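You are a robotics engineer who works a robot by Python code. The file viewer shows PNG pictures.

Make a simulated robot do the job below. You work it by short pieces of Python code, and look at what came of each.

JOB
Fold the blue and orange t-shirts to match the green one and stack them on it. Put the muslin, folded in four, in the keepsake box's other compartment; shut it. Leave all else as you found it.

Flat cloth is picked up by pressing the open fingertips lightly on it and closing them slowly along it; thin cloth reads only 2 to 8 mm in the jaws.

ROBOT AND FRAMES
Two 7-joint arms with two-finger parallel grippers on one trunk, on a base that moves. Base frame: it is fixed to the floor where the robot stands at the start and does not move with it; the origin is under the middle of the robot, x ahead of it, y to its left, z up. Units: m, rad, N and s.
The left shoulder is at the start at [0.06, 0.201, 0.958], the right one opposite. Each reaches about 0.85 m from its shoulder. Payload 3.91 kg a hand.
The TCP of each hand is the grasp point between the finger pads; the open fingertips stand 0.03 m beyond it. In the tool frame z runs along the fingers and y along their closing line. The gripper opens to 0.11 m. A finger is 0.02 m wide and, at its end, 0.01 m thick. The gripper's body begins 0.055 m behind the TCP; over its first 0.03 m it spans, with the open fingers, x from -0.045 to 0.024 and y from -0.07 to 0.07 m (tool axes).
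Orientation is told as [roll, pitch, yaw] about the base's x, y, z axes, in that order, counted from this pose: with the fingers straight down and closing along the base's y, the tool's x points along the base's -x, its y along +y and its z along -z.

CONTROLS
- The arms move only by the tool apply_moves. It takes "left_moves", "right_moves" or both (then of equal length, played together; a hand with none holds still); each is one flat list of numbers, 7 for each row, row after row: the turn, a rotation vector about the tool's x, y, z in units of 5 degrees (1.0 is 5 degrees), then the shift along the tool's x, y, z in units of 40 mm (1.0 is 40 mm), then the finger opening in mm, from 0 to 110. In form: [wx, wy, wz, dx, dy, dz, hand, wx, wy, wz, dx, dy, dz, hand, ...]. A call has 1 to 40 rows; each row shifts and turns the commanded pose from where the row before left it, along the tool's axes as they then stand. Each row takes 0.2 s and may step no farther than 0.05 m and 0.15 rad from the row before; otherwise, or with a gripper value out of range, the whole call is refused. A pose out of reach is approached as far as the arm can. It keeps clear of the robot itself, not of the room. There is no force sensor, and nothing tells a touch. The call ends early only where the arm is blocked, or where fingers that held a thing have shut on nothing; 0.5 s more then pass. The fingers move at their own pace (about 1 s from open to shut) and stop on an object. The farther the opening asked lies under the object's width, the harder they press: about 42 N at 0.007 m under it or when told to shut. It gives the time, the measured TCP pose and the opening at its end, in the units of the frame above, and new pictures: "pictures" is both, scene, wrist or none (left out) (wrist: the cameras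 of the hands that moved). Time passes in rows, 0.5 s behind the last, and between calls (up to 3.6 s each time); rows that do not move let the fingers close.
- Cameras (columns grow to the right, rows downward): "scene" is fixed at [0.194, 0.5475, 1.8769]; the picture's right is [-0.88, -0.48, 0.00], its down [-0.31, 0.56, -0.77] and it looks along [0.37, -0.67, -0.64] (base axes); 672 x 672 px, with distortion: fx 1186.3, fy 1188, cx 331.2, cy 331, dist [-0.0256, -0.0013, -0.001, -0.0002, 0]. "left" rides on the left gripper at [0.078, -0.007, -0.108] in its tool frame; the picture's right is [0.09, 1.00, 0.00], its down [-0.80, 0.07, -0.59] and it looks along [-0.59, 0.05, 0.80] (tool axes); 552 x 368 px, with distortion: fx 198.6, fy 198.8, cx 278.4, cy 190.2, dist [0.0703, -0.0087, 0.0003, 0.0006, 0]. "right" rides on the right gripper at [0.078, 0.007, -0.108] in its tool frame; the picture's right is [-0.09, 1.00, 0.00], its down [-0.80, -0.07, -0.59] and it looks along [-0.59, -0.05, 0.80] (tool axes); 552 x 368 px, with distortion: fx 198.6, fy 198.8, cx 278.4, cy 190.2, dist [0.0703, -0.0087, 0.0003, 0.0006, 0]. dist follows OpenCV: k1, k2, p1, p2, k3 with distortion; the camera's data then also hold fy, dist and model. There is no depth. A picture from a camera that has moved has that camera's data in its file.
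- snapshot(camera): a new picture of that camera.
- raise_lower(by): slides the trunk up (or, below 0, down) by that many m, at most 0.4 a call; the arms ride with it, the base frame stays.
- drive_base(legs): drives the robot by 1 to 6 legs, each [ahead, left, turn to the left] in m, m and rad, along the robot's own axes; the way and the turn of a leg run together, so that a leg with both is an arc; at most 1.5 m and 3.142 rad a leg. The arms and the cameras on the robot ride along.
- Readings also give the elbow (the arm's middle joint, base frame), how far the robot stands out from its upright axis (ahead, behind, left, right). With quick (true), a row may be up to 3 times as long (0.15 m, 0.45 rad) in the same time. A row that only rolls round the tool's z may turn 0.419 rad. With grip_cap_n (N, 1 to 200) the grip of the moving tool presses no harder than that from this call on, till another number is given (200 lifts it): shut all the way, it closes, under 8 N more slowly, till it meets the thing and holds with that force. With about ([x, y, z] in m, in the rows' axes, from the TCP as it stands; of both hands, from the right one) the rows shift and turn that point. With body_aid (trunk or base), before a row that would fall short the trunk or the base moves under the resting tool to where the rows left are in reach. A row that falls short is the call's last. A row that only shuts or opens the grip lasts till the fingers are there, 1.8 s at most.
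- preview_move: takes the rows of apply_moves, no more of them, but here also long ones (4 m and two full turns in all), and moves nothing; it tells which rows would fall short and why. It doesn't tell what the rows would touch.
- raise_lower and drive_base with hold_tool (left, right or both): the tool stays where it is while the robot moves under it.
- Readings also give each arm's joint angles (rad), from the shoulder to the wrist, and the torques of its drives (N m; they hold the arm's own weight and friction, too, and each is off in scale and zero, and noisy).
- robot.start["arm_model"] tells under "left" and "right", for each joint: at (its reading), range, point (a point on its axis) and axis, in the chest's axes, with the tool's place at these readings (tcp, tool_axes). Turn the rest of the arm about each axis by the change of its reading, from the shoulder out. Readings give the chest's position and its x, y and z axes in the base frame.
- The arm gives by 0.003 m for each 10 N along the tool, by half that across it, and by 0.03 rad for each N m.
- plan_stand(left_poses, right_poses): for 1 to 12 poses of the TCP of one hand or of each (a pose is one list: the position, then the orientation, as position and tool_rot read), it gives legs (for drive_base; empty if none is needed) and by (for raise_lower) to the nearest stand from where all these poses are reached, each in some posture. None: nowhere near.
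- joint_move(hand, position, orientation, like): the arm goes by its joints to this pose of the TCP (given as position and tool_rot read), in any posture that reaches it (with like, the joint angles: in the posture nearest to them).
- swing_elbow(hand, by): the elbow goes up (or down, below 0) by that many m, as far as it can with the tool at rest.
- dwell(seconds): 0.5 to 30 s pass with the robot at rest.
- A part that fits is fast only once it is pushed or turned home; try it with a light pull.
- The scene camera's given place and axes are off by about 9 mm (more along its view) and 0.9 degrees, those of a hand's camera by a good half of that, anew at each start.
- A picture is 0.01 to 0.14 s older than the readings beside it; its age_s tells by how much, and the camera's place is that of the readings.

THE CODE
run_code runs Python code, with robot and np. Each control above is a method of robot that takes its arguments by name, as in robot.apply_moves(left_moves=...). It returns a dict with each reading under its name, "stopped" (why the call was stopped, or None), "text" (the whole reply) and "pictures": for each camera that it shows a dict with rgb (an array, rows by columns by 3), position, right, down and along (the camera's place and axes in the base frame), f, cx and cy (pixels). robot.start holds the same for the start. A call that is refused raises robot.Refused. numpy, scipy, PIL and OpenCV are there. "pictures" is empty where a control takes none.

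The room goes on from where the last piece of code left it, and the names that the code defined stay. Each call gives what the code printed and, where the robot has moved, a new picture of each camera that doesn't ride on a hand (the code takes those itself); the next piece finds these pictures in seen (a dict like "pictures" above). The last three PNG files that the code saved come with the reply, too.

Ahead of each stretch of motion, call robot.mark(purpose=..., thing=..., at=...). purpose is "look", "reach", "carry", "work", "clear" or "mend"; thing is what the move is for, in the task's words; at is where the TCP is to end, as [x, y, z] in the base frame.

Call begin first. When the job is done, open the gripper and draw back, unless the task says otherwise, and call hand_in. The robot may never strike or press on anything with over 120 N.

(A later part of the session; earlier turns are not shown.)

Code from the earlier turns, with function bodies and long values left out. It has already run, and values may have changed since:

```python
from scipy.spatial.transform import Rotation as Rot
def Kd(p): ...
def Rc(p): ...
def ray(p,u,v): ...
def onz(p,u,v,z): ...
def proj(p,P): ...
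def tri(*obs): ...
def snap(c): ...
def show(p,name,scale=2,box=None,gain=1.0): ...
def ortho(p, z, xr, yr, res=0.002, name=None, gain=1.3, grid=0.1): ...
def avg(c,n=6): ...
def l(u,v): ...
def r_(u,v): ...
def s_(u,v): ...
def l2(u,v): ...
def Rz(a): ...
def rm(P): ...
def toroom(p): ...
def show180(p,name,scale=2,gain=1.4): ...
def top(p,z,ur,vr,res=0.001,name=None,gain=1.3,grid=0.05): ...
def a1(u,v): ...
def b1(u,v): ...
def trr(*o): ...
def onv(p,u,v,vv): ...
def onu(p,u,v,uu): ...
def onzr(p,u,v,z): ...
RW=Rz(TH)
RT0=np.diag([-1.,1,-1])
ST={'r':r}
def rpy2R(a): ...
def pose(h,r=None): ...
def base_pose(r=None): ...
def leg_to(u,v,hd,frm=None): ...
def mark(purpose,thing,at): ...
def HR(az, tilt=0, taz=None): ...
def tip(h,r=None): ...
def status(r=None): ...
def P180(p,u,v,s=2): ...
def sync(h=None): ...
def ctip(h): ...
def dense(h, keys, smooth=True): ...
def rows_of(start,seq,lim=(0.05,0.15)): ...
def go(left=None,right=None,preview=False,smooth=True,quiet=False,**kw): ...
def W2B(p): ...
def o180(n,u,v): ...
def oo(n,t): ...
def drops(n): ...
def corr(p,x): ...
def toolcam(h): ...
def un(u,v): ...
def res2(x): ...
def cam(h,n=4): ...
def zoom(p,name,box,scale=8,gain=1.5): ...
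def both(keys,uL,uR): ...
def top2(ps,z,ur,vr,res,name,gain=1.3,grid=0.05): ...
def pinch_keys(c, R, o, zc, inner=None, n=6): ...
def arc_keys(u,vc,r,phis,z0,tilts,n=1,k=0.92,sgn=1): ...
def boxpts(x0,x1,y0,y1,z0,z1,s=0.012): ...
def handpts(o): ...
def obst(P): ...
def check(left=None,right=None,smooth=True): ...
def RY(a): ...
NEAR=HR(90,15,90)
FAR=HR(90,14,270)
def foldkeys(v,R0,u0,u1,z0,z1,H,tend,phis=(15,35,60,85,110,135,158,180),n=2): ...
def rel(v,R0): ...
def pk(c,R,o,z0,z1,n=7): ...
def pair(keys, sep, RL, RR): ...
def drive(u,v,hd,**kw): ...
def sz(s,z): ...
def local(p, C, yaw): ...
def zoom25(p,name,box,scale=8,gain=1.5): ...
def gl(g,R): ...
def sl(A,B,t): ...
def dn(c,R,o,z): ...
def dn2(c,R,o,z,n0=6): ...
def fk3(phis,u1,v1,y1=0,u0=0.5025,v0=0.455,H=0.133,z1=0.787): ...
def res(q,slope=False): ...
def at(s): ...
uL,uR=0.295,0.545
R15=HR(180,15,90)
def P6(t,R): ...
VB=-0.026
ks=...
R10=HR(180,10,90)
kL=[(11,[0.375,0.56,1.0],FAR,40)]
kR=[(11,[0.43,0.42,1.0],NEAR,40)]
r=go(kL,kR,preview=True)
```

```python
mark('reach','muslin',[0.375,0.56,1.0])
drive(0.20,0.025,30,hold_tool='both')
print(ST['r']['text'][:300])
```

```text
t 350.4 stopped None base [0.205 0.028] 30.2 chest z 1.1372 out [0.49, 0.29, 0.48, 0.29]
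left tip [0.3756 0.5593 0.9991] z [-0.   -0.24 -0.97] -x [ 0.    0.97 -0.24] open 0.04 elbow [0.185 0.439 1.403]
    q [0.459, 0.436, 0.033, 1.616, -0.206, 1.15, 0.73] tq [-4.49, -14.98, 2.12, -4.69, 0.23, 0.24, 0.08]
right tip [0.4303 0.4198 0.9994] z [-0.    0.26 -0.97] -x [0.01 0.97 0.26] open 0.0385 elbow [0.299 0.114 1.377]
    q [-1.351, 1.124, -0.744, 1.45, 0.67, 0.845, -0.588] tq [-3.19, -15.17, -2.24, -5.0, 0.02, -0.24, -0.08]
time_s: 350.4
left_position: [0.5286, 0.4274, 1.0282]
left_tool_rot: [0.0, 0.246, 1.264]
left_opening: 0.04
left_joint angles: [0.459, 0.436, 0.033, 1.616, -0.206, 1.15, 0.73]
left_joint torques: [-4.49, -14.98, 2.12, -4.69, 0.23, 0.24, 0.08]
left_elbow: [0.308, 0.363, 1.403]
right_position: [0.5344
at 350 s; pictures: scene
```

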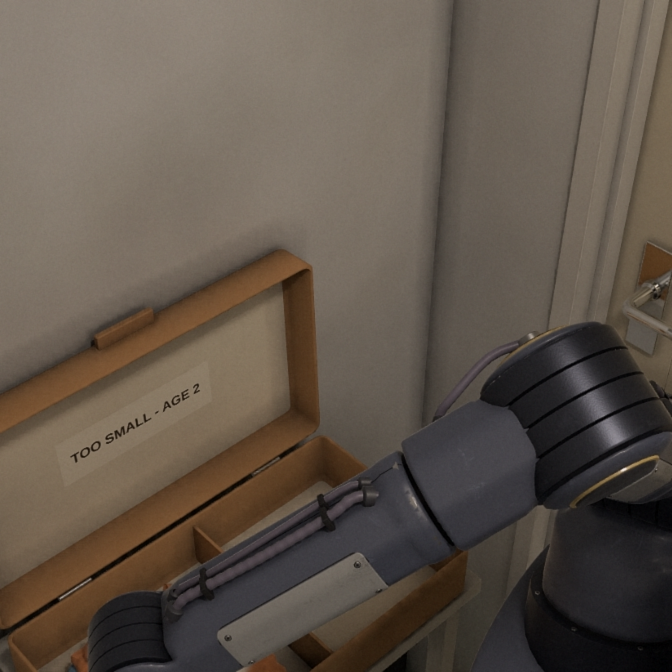

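```python
mark('reach','muslin',[0.422,0.558,0.785])
ST['r']=robot.raise_lower(by=-0.18);print(ST['r']['stopped']);sync();status()
cL=(0.422,0.558);cR=(0.426,0.444)
kL=[(4,[*cL,0.783],FAR,42)];kR=[(4,[*cR,0.783],NEAR,42)]
check(kL,kR)
go(kL,kR)
a=cam('left',3);b=cam('right',3)
show180(a,'l.png');show180(b,'r.png')
top2([a,b],0.762,(0.22,0.62),(0.38,0.64),0.0006,'t.png')
```

```text
None
t 353.2 stopped None base [0.205 0.028] 30.2 chest z 0.9568 out [0.49, 0.29, 0.48, 0.29]
left tip [0.3756 0.5589 0.82  ] z [-0.   -0.24 -0.97] -x [ 0.    0.97 -0.24] open 0.04 elbow [0.184 0.439 1.223]
    q [0.461, 0.436, 0.038, 1.614, -0.209, 1.154, 0.731] tq [-3.86, -14.89, 2.05, -4.48, 0.26, 0.12, 0.0]
right tip [0.43   0.419  0.8206] z [-0.    0.26 -0.97] -x [0.01 0.97 0.26] open 0.0385 elbow [0.299 0.114 1.197]
    q [-1.354, 1.122, -0.747, 1.45, 0.67, 0.848, -0.588] tq [-2.84, -15.06, -2.11, -4.77, 0.09, -0.33, -0.05]
hands (0.032, 3) {}
left err mm [ 1.  -0.9 -0.7] deg [-0.2  0.1 -0.1]
right err mm [ 1.7 -0.5 -1.4] deg [-0.1  0.3  0.2]
t 355.7 stopped None base [0.205 0.028] 30.2 chest z 0.9568 out [0.53, 0.29, 0.45, 0.29]
left tip [0.4229 0.557  0.7823] z [-0.   -0.25 -0.97] -x [ 0.    0.97 -0.25] open 0.0432 elbow [0.222 0.461 1.197]
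    q [0.4, 0.585, 0.038, 1.536, -0.216, 1.096, 0.806] tq [-5.43, -16.3, 2.36, -4.38, 0.29, 0.21, 0.07]
right tip [0.4275 0.4435 0.7816] z [-0.01  0.26 -0.97] -x [-0.    0.97  0.26] open 0.0415 elbow [0.306 0.141 1.169]
    q [-1.302, 1.229, -0.695, 1.361, 0.686, 0.81, -0.578] tq [-3.54, -16.6, -2.24, -4.65, -0.02, -0.21, -0.04]
at 356 s; pictures: scene, l.png, r.png, t.png
```

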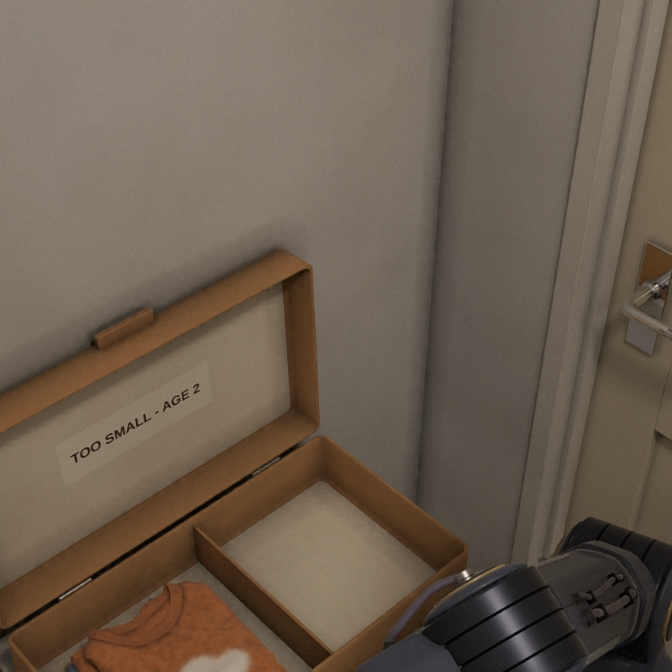

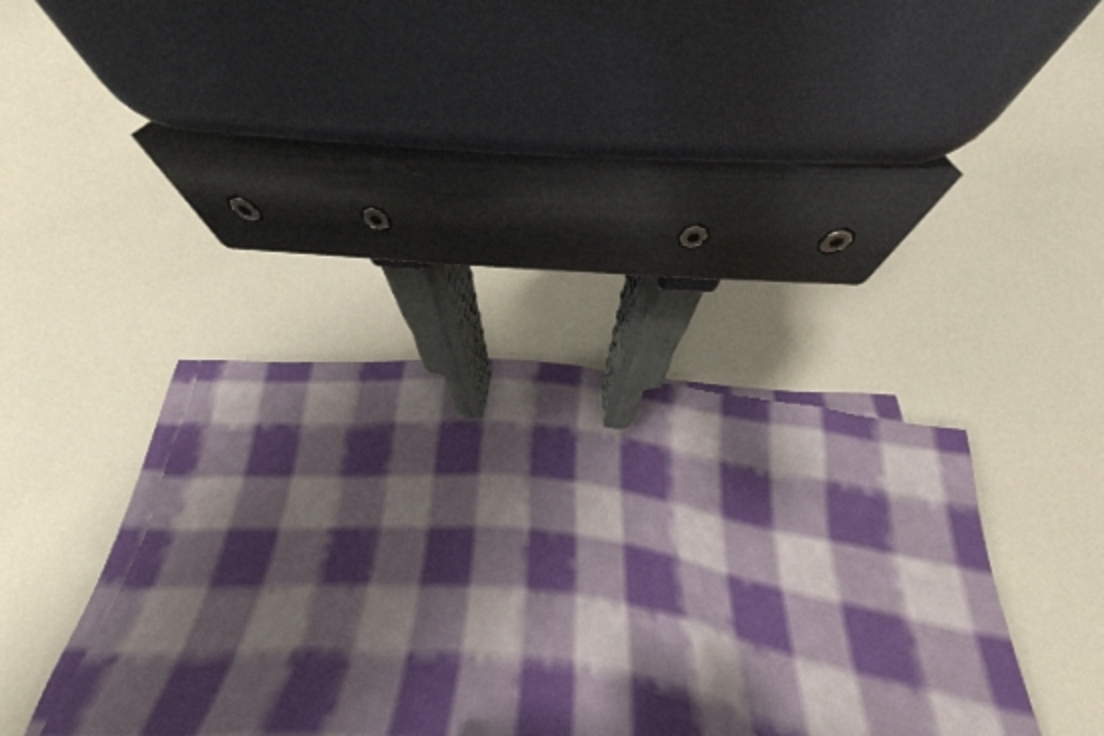

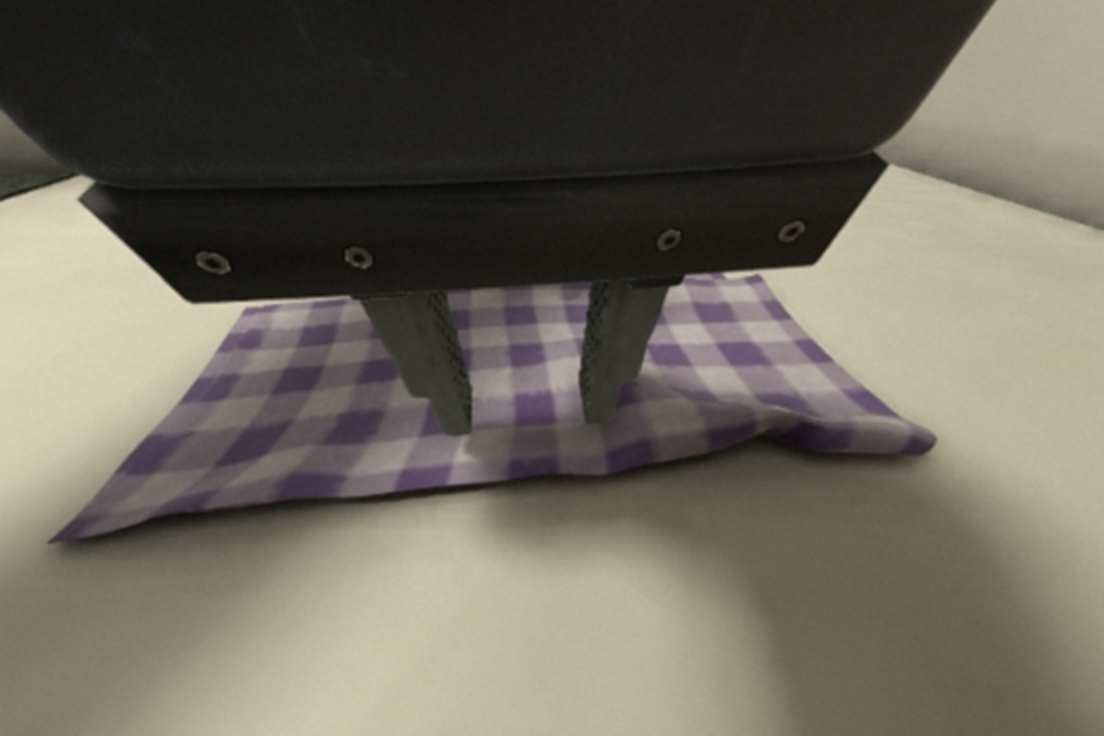

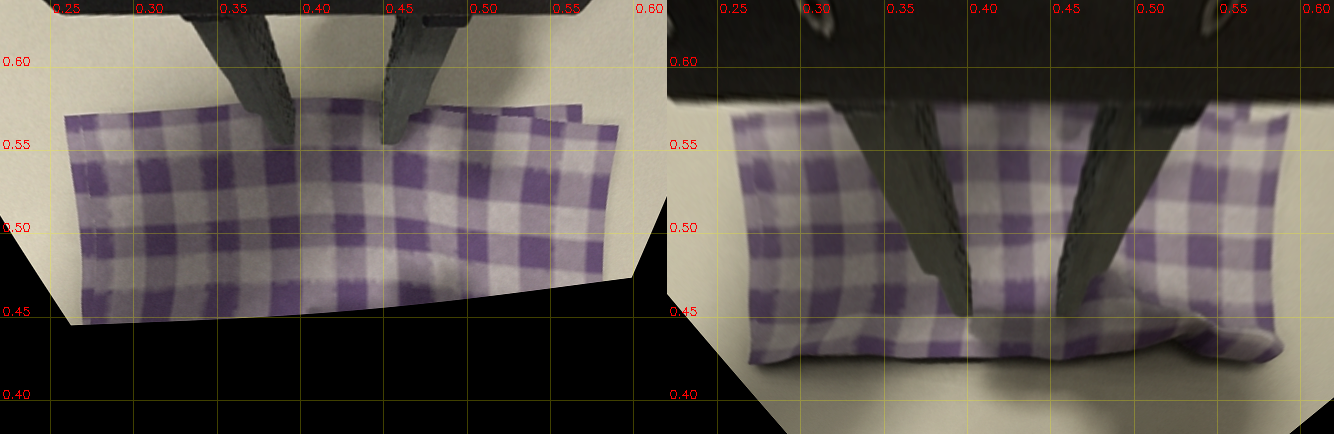

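```python
mark('reach','muslin',[*cL,0.762])
def pin(c,R,o,z): return [(3,[*c,z],R,o),(1,[*c,z],R,o),(8,[*c,z],R,6),(1,None,None,0),(2,None,None,0)]
go(pin(cL,FAR,42,0.7618),pin((0.425,0.444),NEAR,42,0.7622))
a=cam('left',2);b=cam('right',2)
show180(a,'l.png');show180(b,'r.png')
```

```text
left err mm [ 1.7 -0.9  2.2] deg [ 0.  -0.1  0. ]
right err mm [ 1.6 -0.4  1.6] deg [ 0.4  0.1 -0. ]
t 361.5 stopped None base [0.205 0.028] 30.2 chest z 0.9569 out [0.53, 0.29, 0.45, 0.29]
left tip [0.4238 0.5571 0.764 ] z [ 0.   -0.24 -0.97] -x [ 0.    0.97 -0.24] open 0.002 elbow [0.228 0.467 1.189]
    q [0.408, 0.62, 0.03, 1.543, -0.218, 1.051, 0.801] tq [-3.49, -13.67, 0.77, -2.6, -0.17, 0.16, 0.04]
right tip [0.4265 0.4438 0.7639] z [-0.    0.27 -0.96] -x [0.   0.96 0.27] open 0.002 elbow [0.308 0.147 1.162]
    q [-1.288, 1.253, -0.668, 1.374, 0.696, 0.759, -0.588] tq [-3.1, -13.49, -1.26, -3.0, -0.14, 0.04, -0.04]
at 362 s; pictures: scene, l.png, r.png
```

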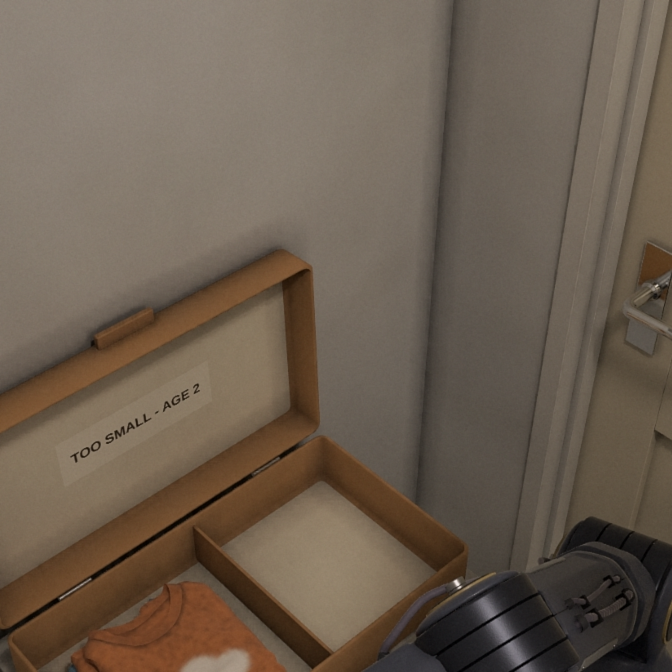

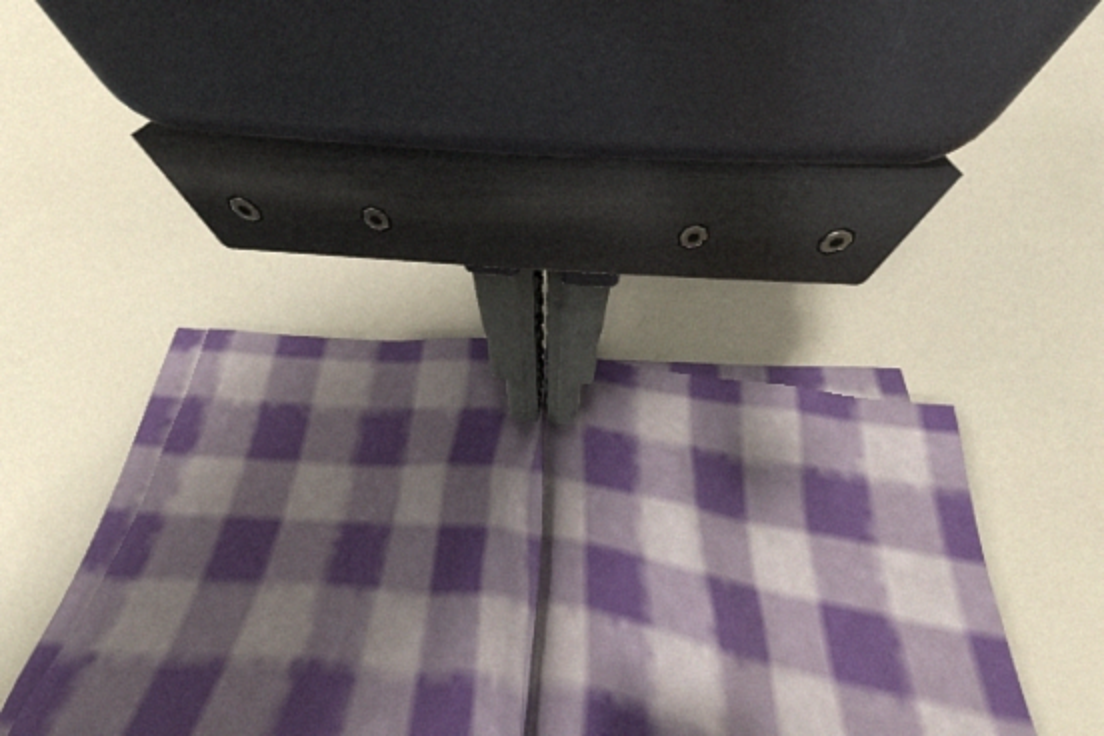

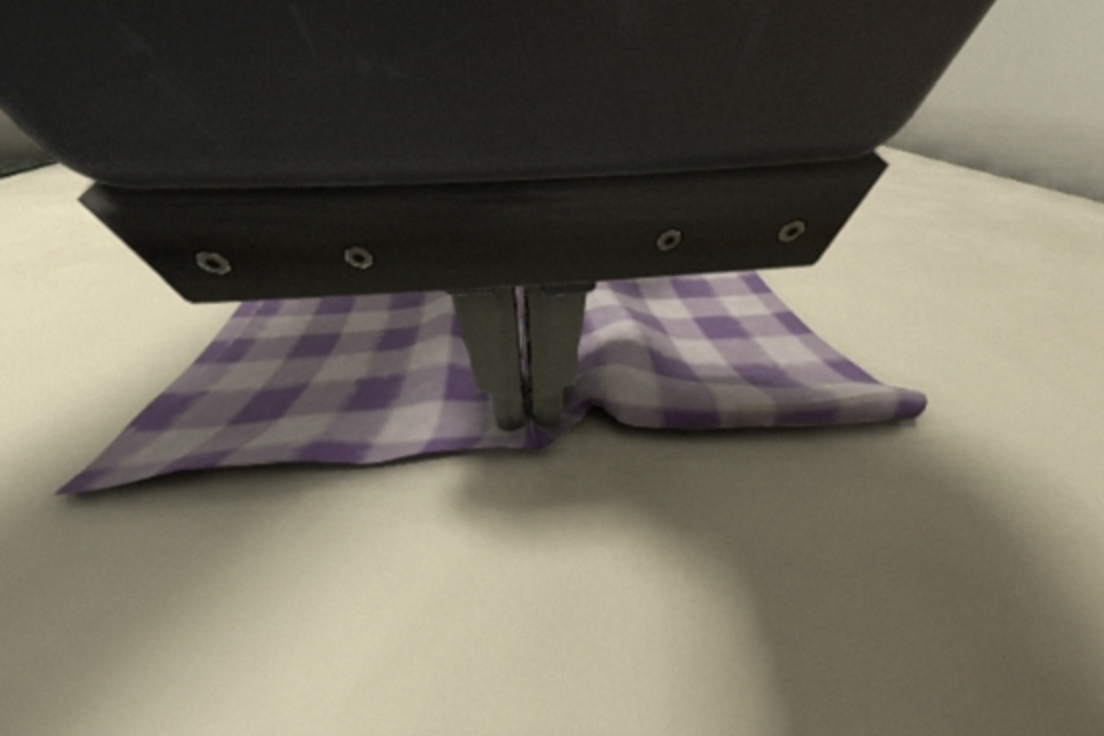

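```python
top2([a,b],0.762,(0.22,0.62),(0.38,0.64),0.0006,'t.png')
for nm,xy in dict(botL=(176,328),topL=(209,329),botR=(900,369),topR=(952,405)).items(): print(nm,onzr(*P180(a,*xy),0.762))
zoom(a,'z.png',(440,300,680,600),7,1.6);zoom(b,'z2.png',(420,270,680,480),8,1.8)
```

```text
botL [0.2713 0.5774 0.762 ]
topL [0.2841 0.578  0.762 ]
botR [0.5592 0.5819 0.762 ]
topR [0.5732 0.5689 0.762 ]
at 362 s; pictures: t.png, z.png, z2.png
```

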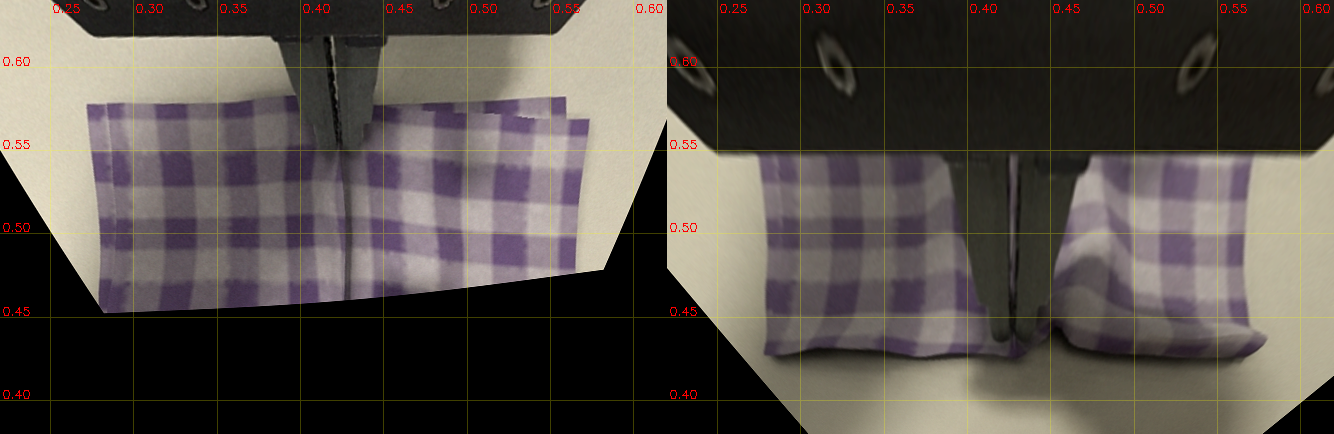

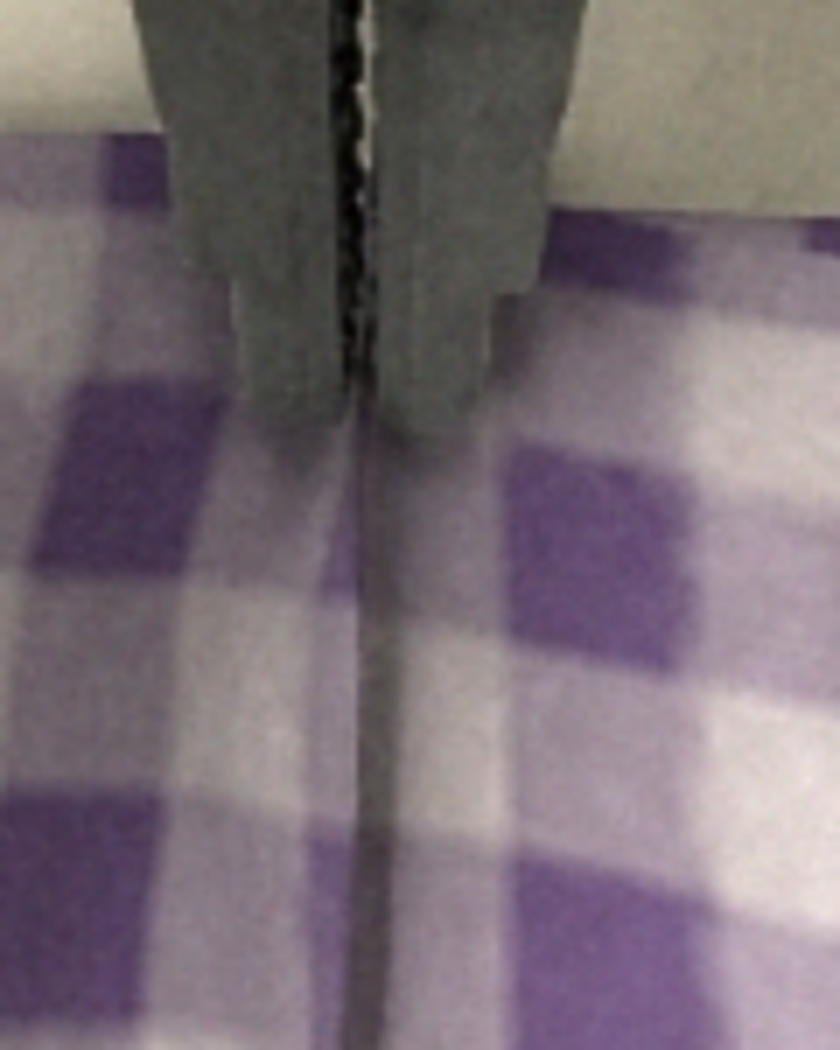

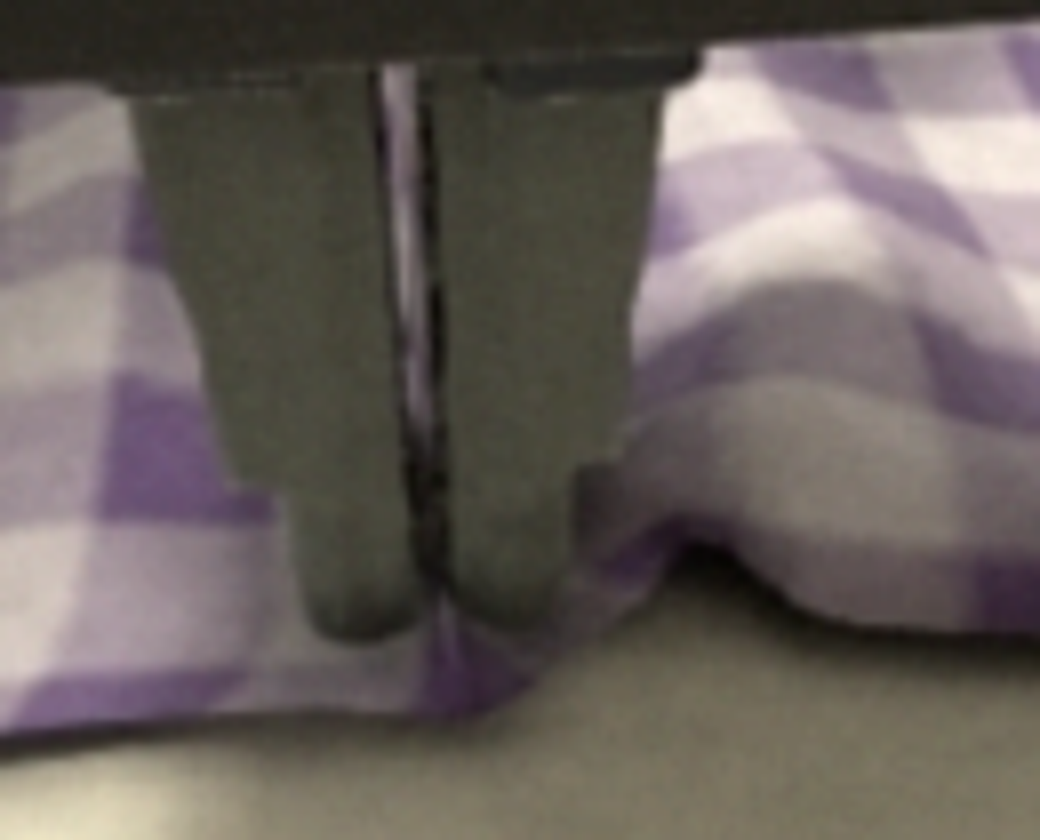

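```python
mark('work','muslin',[0.424,0.558,0.85])
kL=[(2,[0.4235,0.558,0.778],FAR,0),(5,[0.424,0.558,0.85],FAR,0)]
kR=[(2,[0.425,0.444,0.778],NEAR,0),(5,[0.424,0.444,0.85],NEAR,0)]
go(kL,kR)
a=cam('left',2);b=cam('right',2)
show180(a,'l.png');show180(b,'r.png')
```

```text
left err mm [ 1.  -1.4 -0.1] deg [-0.2  0.2  0.1]
right err mm [ 1.7 -1.4 -0.7] deg [0.2 0.1 0. ]
t 363.4 stopped None base [0.205 0.028] 30.2 chest z 0.957 out [0.53, 0.29, 0.45, 0.29]
left tip [0.4249 0.5565 0.8499] z [-0.   -0.25 -0.97] -x [-0.    0.97 -0.25] open 0.002 elbow [0.207 0.438 1.22 ]
    q [0.349, 0.482, 0.04, 1.477, -0.195, 1.265, 0.824] tq [-4.38, -15.48, 2.19, -5.31, 0.35, 0.22, -0.01]
right tip [0.4257 0.4427 0.8493] z [-0.    0.26 -0.97] -x [0.   0.97 0.26] open 0.002 elbow [0.3   0.118 1.194]
    q [-1.346, 1.134, -0.756, 1.316, 0.625, 0.951, -0.515] tq [-3.71, -15.98, -2.28, -4.74, -0.08, -0.31, -0.08]
at 363 s; pictures: scene, l.png, r.png
```

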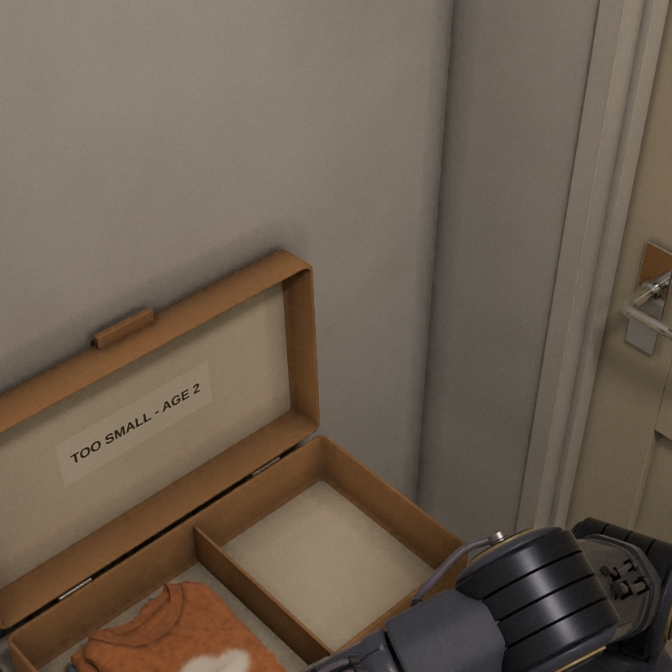

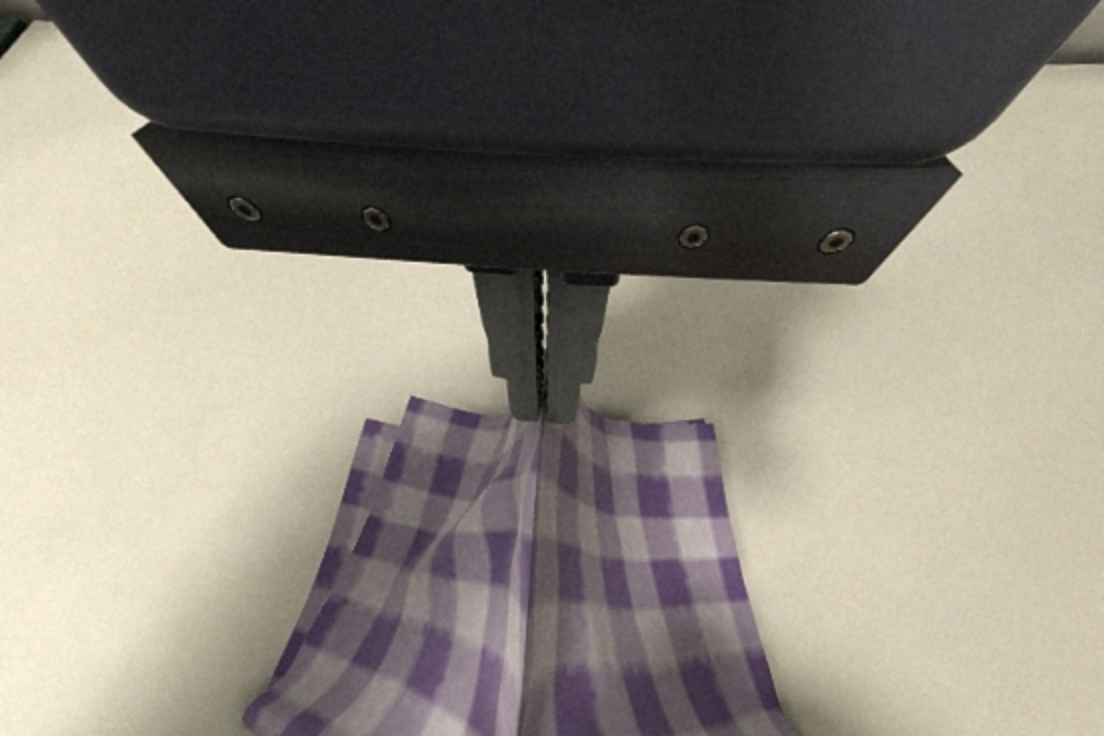

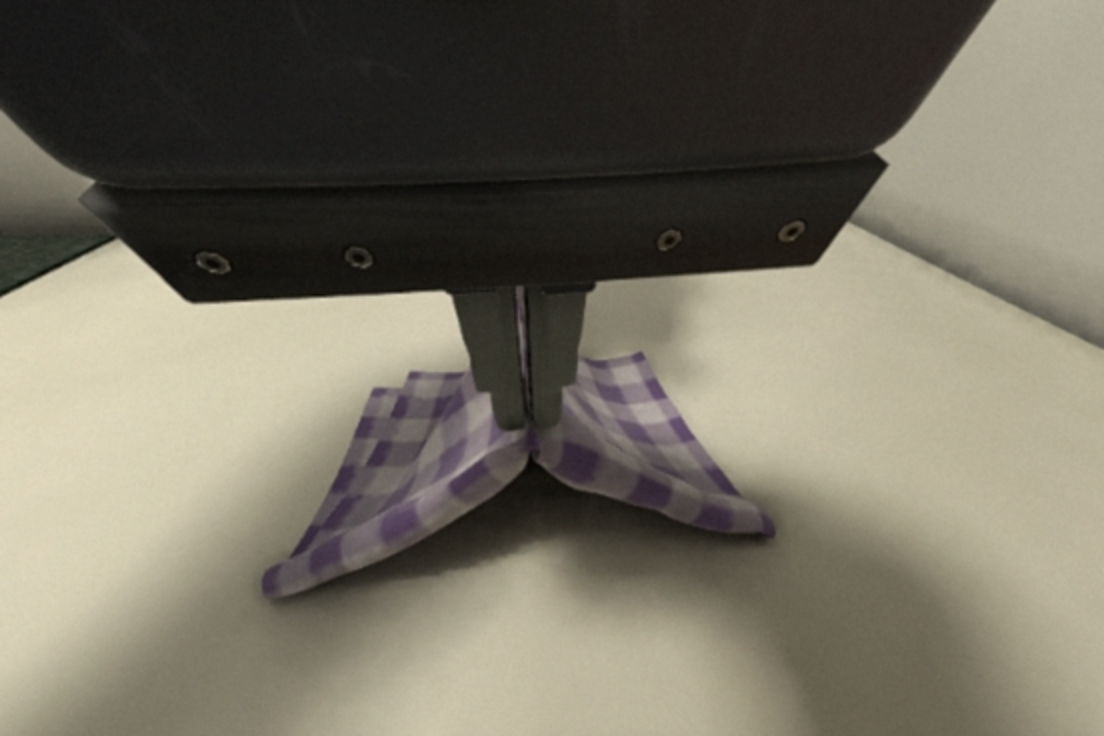

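```python
for nm,xy in dict(botL=(365,420),topL=(412,397),botR=(704,419),topR=(713,424)).items(): print(nm,onzr(*P180(a,*xy),0.762))
print(trr(P180(a,365,420),P180(b,371,389)),trr(P180(a,412,397),P180(b,408,371)),trr(P180(a,713,424),P180(b,642,353)))
zoom(a,'z.png',(340,370,740,620),5,1.5);zoom(b,'z2.png',(250,340,790,620),4,2.6)
```

```text
botL [0.3147 0.5618 0.762 ]
topL [0.3395 0.5779 0.762 ]
botR [0.5169 0.5782 0.762 ]
topR [0.5219 0.5756 0.762 ]
(array([0.314, 0.562, 0.761]), [0.0005, 0.0005]) (array([0.338, 0.578, 0.762]), [0.0012, 0.0012]) (array([0.521, 0.575, 0.766]), [0.0001, 0.0001])
at 363 s; pictures: z.png, z2.png
```

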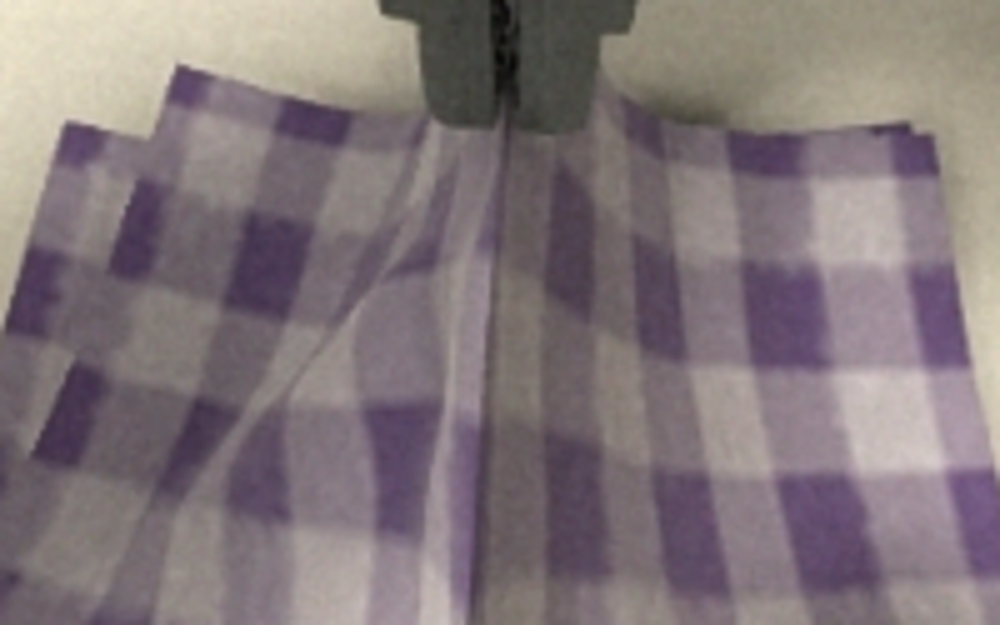

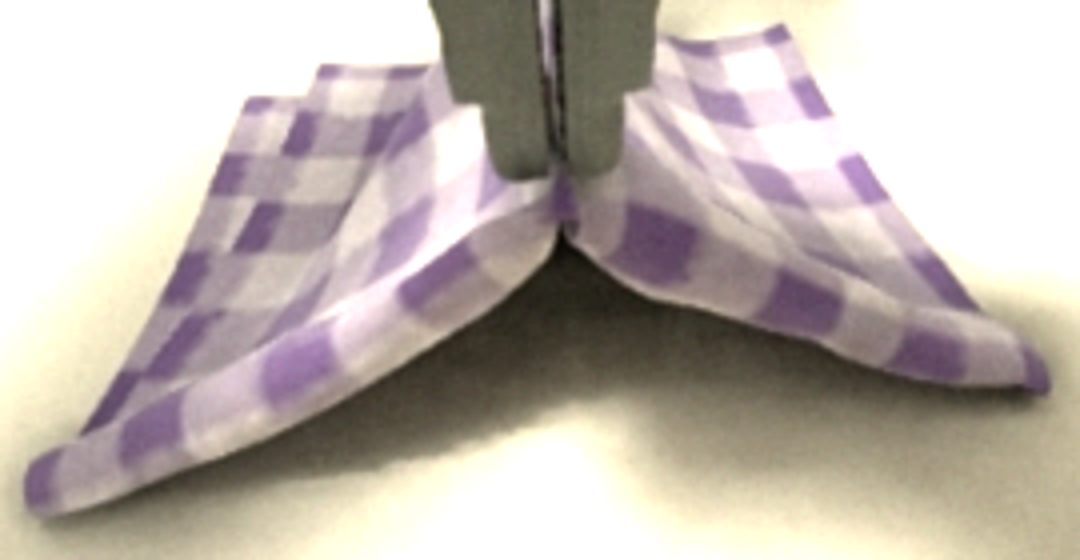

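```python
mark('mend','muslin',[0.422,0.556,0.825])
kL=[(1,[0.424,0.558,0.846],FAR,12),(2,[0.423,0.557,0.838],FAR,34),(2,[0.422,0.556,0.825],FAR,46)]
go(kL,None)
a=cam('left',2);b=cam('right',2)
show180(a,'l.png');show180(b,'r.png')
```

```text
left err mm [ 1.  -1.4 -0.4] deg [-0.2  0.  -0. ]
t 364.9 stopped None base [0.205 0.028] 30.2 chest z 0.957 out [0.53, 0.29, 0.45, 0.29]
left tip [0.423  0.5544 0.8246] z [-0.   -0.25 -0.97] -x [ 0.    0.97 -0.25] open 0.0458 elbow [0.211 0.444 1.214]
    q [0.363, 0.511, 0.031, 1.517, -0.197, 1.194, 0.813] tq [-5.24, -16.03, 2.24, -4.74, 0.24, 0.11, 0.09]
right tip [0.4256 0.443  0.8488] z [-0.    0.26 -0.97] -x [0.   0.97 0.26] open 0.002 elbow [0.3   0.118 1.194]
    q [-1.346, 1.134, -0.756, 1.316, 0.627, 0.949, -0.515] tq [-3.61, -16.05, -2.01, -5.04, 0.0, -0.32, -0.04]
at 365 s; pictures: scene, l.png, r.png
```

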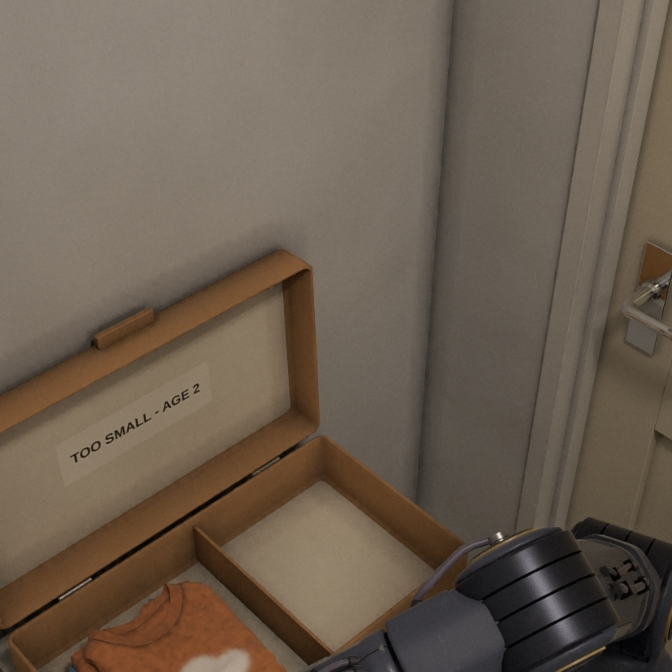

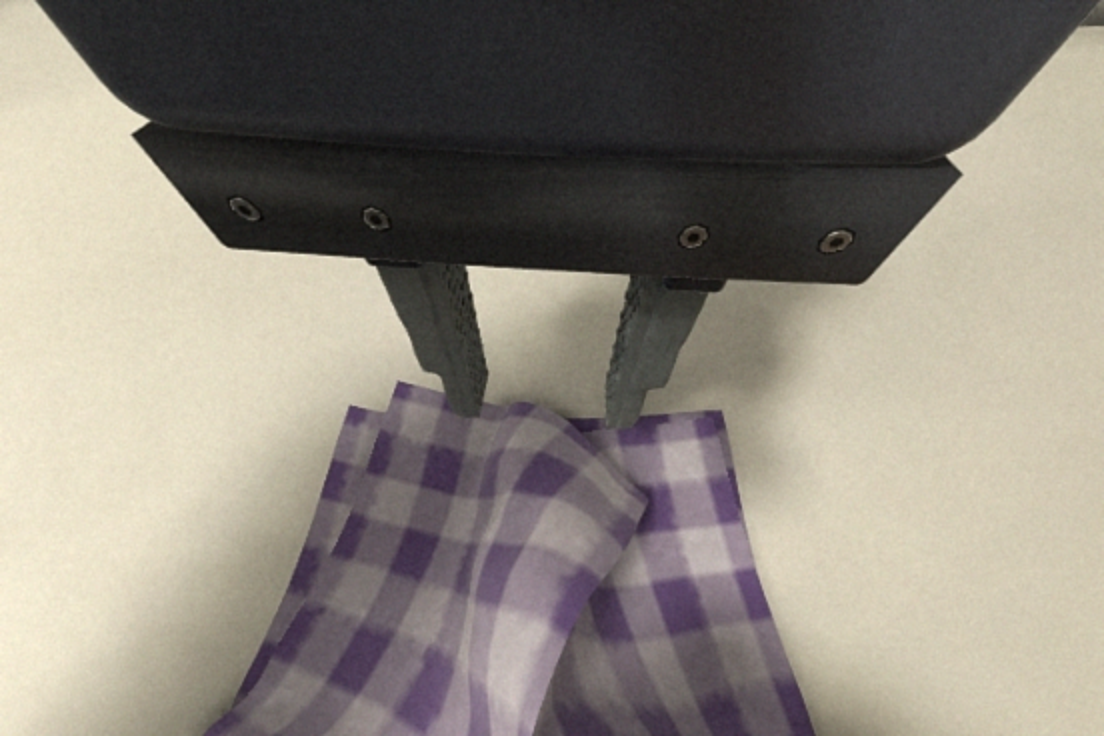

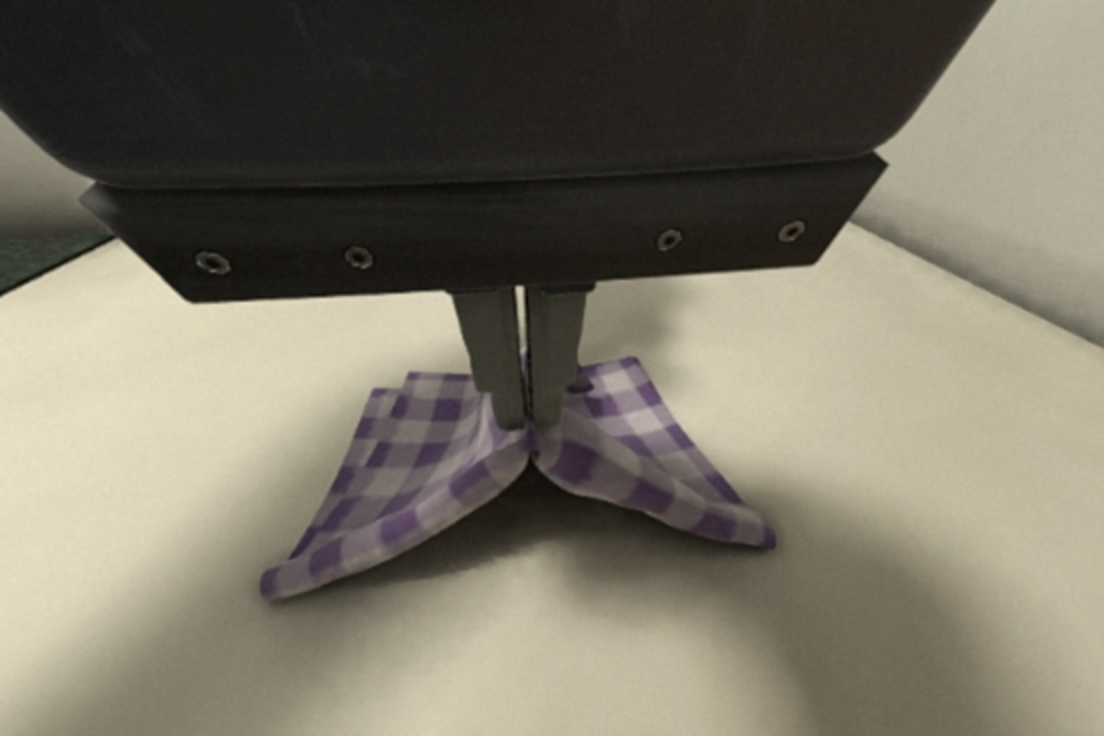

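```python
A2,B2=cam('left',4),cam('right',4)
print('flap tip',trr(P180(A2,648,497),P180(B2,593,385)))
zoom(A2,'z.png',(400,370,760,736),6,1.5);zoom(B2,'z2.png',(440,330,680,500),9,1.7)
for z in (0.775,0.79,0.81,0.83,0.85): print(z,onzr(*P180(A2,530,402),z),onzr(*P180(A2,590,592),z),onzr(*P180(A2,535,735),z))
```

```text
flap tip (array([0.472, 0.526, 0.78 ]), [0.0003, 0.0003])
0.775 [0.414  0.5674 0.775 ] [0.4477 0.4868 0.775 ] [0.4286 0.4405 0.775 ]
0.79 [0.4152 0.5633 0.79  ] [0.4464 0.4888 0.79  ] [0.4287 0.446  0.79  ]
0.81 [0.4167 0.5578 0.81  ] [0.4445 0.4914 0.81  ] [0.4288 0.4532 0.81  ]
0.83 [0.4183 0.5523 0.83  ] [0.4427 0.494  0.83  ] [0.4289 0.4605 0.83  ]
0.85 [0.4199 0.5468 0.85  ] [0.4409 0.4966 0.85  ] [0.429  0.4678 0.85  ]
at 365 s; pictures: z.png, z2.png
```

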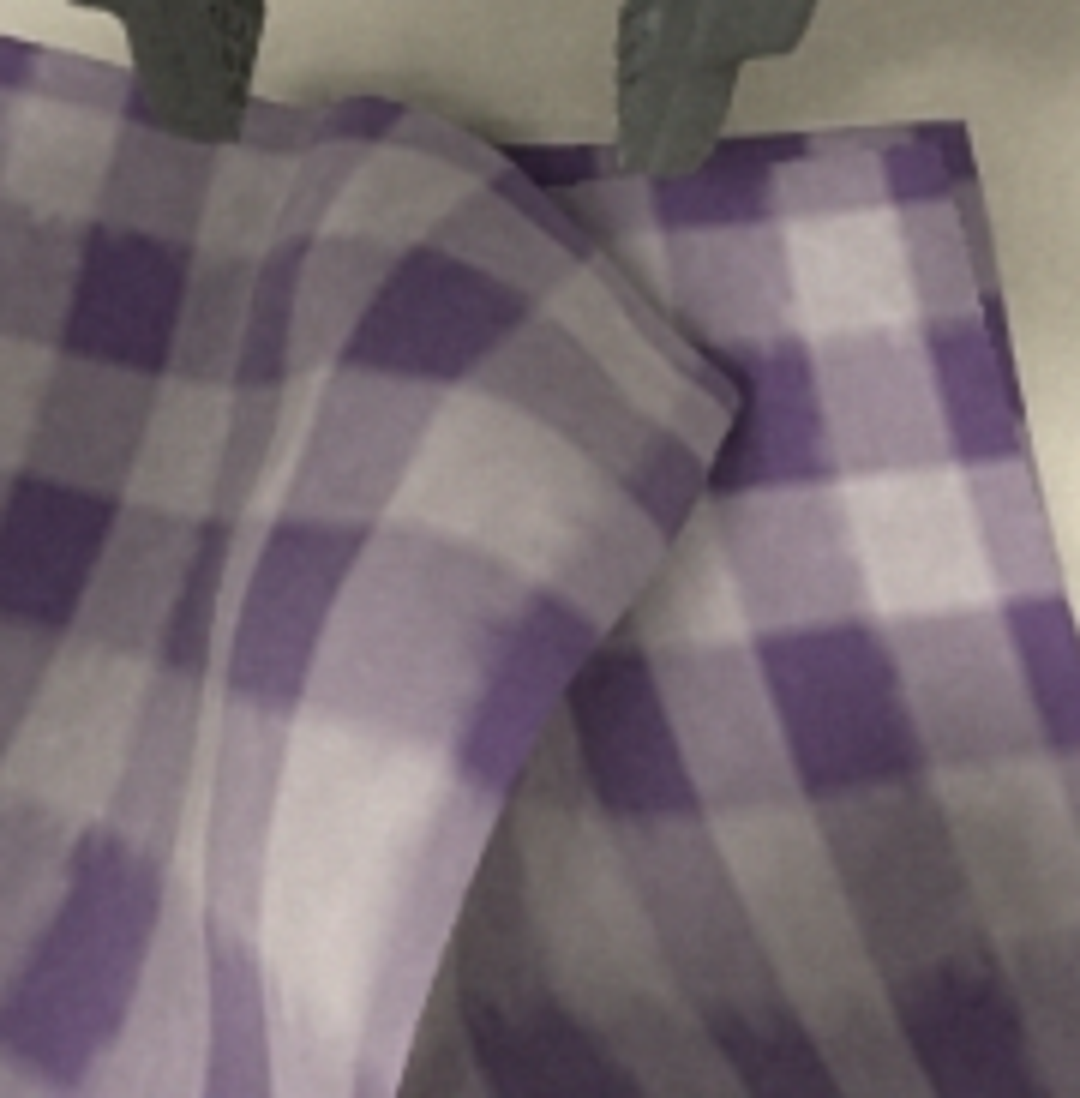

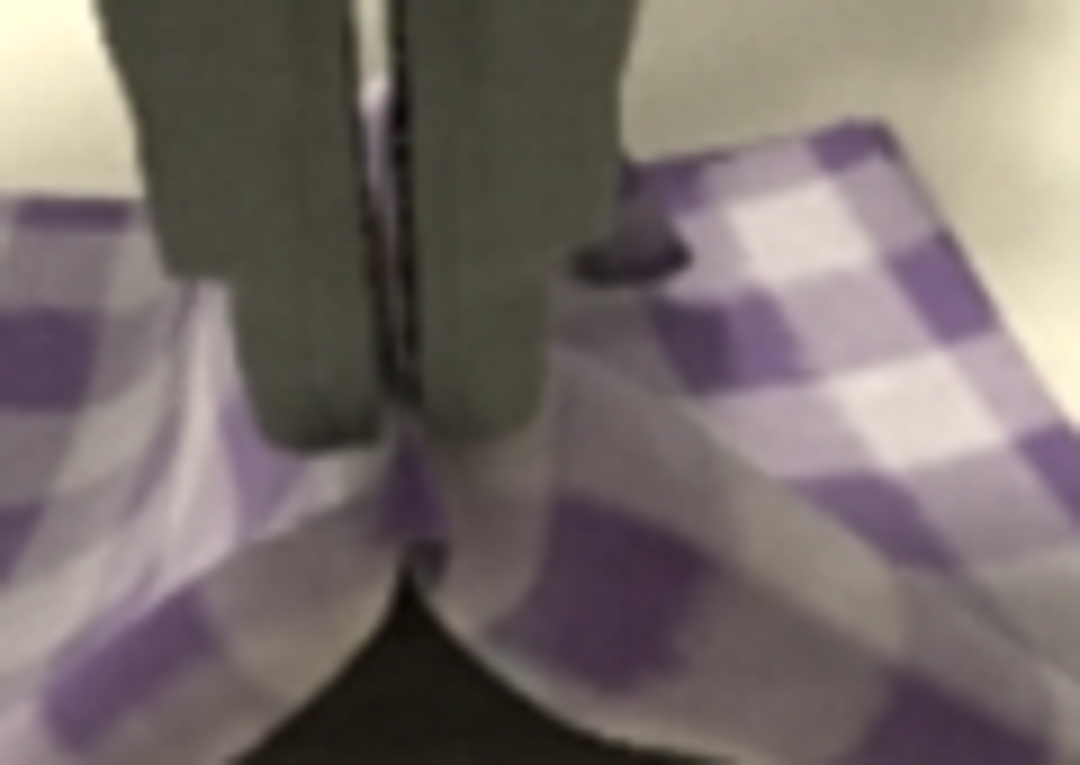

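```python
print('nearL',onzr(*P180(B2,262,592),0.766),'nearR',onzr(*P180(B2,776,542),0.766))
print('farL top',onzr(*P180(A2,398,381),0.762),'bot',onzr(*P180(A2,349,406),0.762),'farR',onzr(*P180(A2,722,410),0.762))
top2([A2,B2],0.763,(0.26,0.58),(0.38,0.62),0.0005,'t.png')
```

```text
nearL [0.303  0.4257 0.766 ] nearR [0.5412 0.4223 0.766 ]
farL top [0.3381 0.5775 0.762 ] bot [0.3152 0.5615 0.762 ] farR [0.5161 0.5749 0.762 ]
at 365 s; pictures: t.png
```

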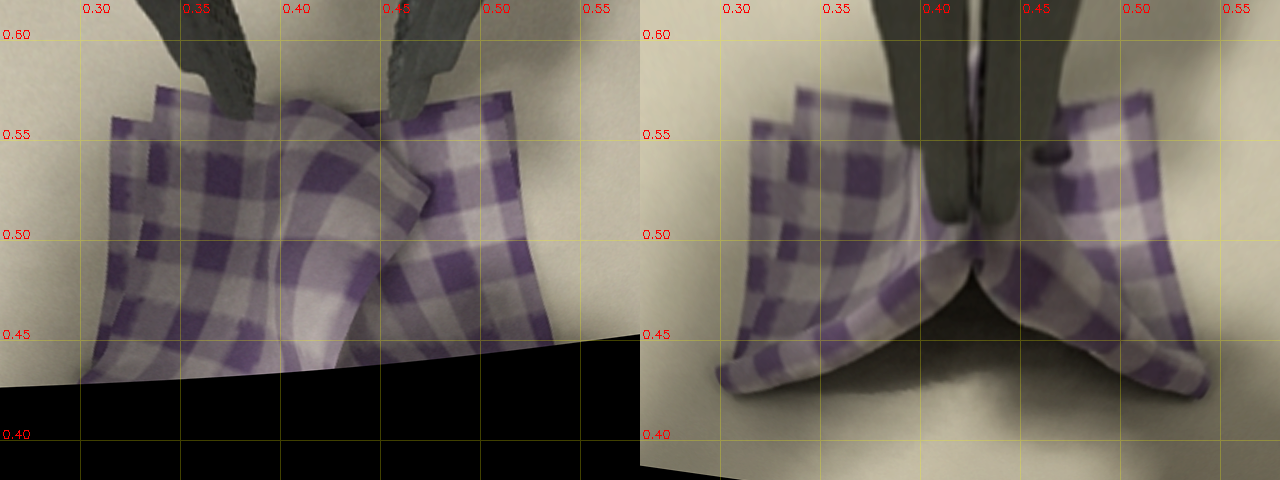

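```python
mark('mend','muslin',[0.30,0.53,0.7625])
kL=[(3,[0.37,0.54,0.805],FAR,20),(2,[0.358,0.53,0.775],FAR,14),(2,[0.358,0.53,0.7625],FAR,14),(1,[0.358,0.53,0.7625],FAR,14),(8,[0.298,0.53,0.7625],FAR,14)]
kR=[(8,None,None,0),(8,[0.424,0.444,0.776],NEAR,0)]
check(kL,kR)
```

```text
hands (0.009, 3) {}
at 365 s; pictures: none, as the robot has not moved
```

```python
F22=HR(90,22,270)
zc=0.7636
kL=[(3,[0.372,0.548,0.808],F22,20),(2,[0.358,0.535,0.777],F22,14),(2,[0.358,0.534,zc],F22,14),(1,[0.358,0.534,zc],F22,14),(8,[0.298,0.534,zc],F22,14)]
kR=[(8,None,None,0),(8,[0.424,0.444,0.776],NEAR,0)]
check(kL,kR)
r=go(kL,kR,preview=True)
```

```text
hands (0.029, 0) {}
every row is in reach
at 365 s; pictures: scene
```

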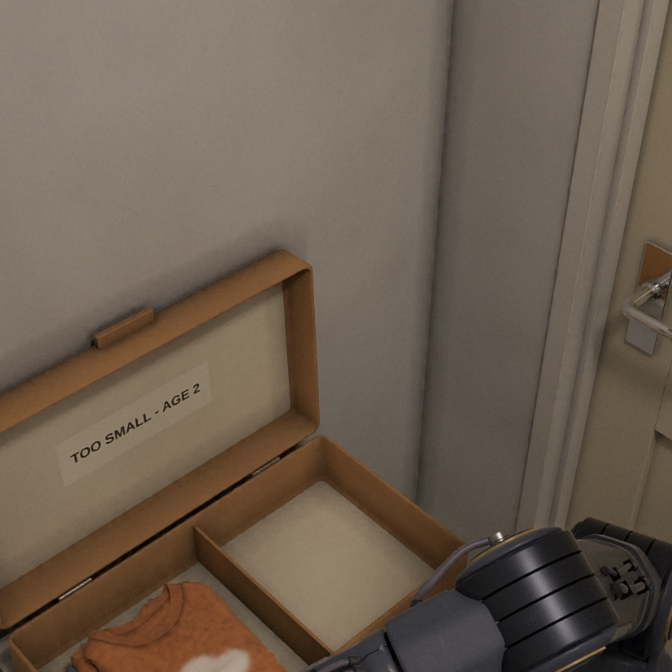

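```python
kL[0]=(3,[0.372,0.548,0.813],F22,20)
go(kL,kR)
a=cam('left',2);b=cam('right',2)
show180(a,'l.png');show180(b,'r.png')
top2([a,b],0.763,(0.22,0.60),(0.38,0.62),0.0006,'t.png')
```

```text
left err mm [ 2.2 -1.3  1.7] deg [ 0.1 -0.3  0. ]
right err mm [ 1.4 -1.  -0.9] deg [0.3 0.1 0. ]
t 368.7 stopped None base [0.205 0.028] 30.2 chest z 0.9567 out [0.45, 0.29, 0.53, 0.29]
left tip [0.3004 0.5328 0.7653] z [ 0.   -0.37 -0.93] -x [ 0.    0.93 -0.37] open 0.0134 elbow [0.167 0.452 1.213]
    q [0.625, 0.45, -0.024, 1.766, -0.127, 1.065, 0.501] tq [-2.88, -12.74, 0.52, -2.54, -0.23, 0.18, 0.08]
right tip [0.4253 0.4432 0.7752] z [-0.    0.26 -0.96] -x [0.   0.96 0.26] open 0.0018 elbow [0.304 0.143 1.167]
    q [-1.304, 1.237, -0.688, 1.372, 0.695, 0.787, -0.581] tq [-3.21, -16.85, -2.2, -4.06, -0.04, -0.23, -0.05]
at 369 s; pictures: scene, l.png, r.png, t.png
```

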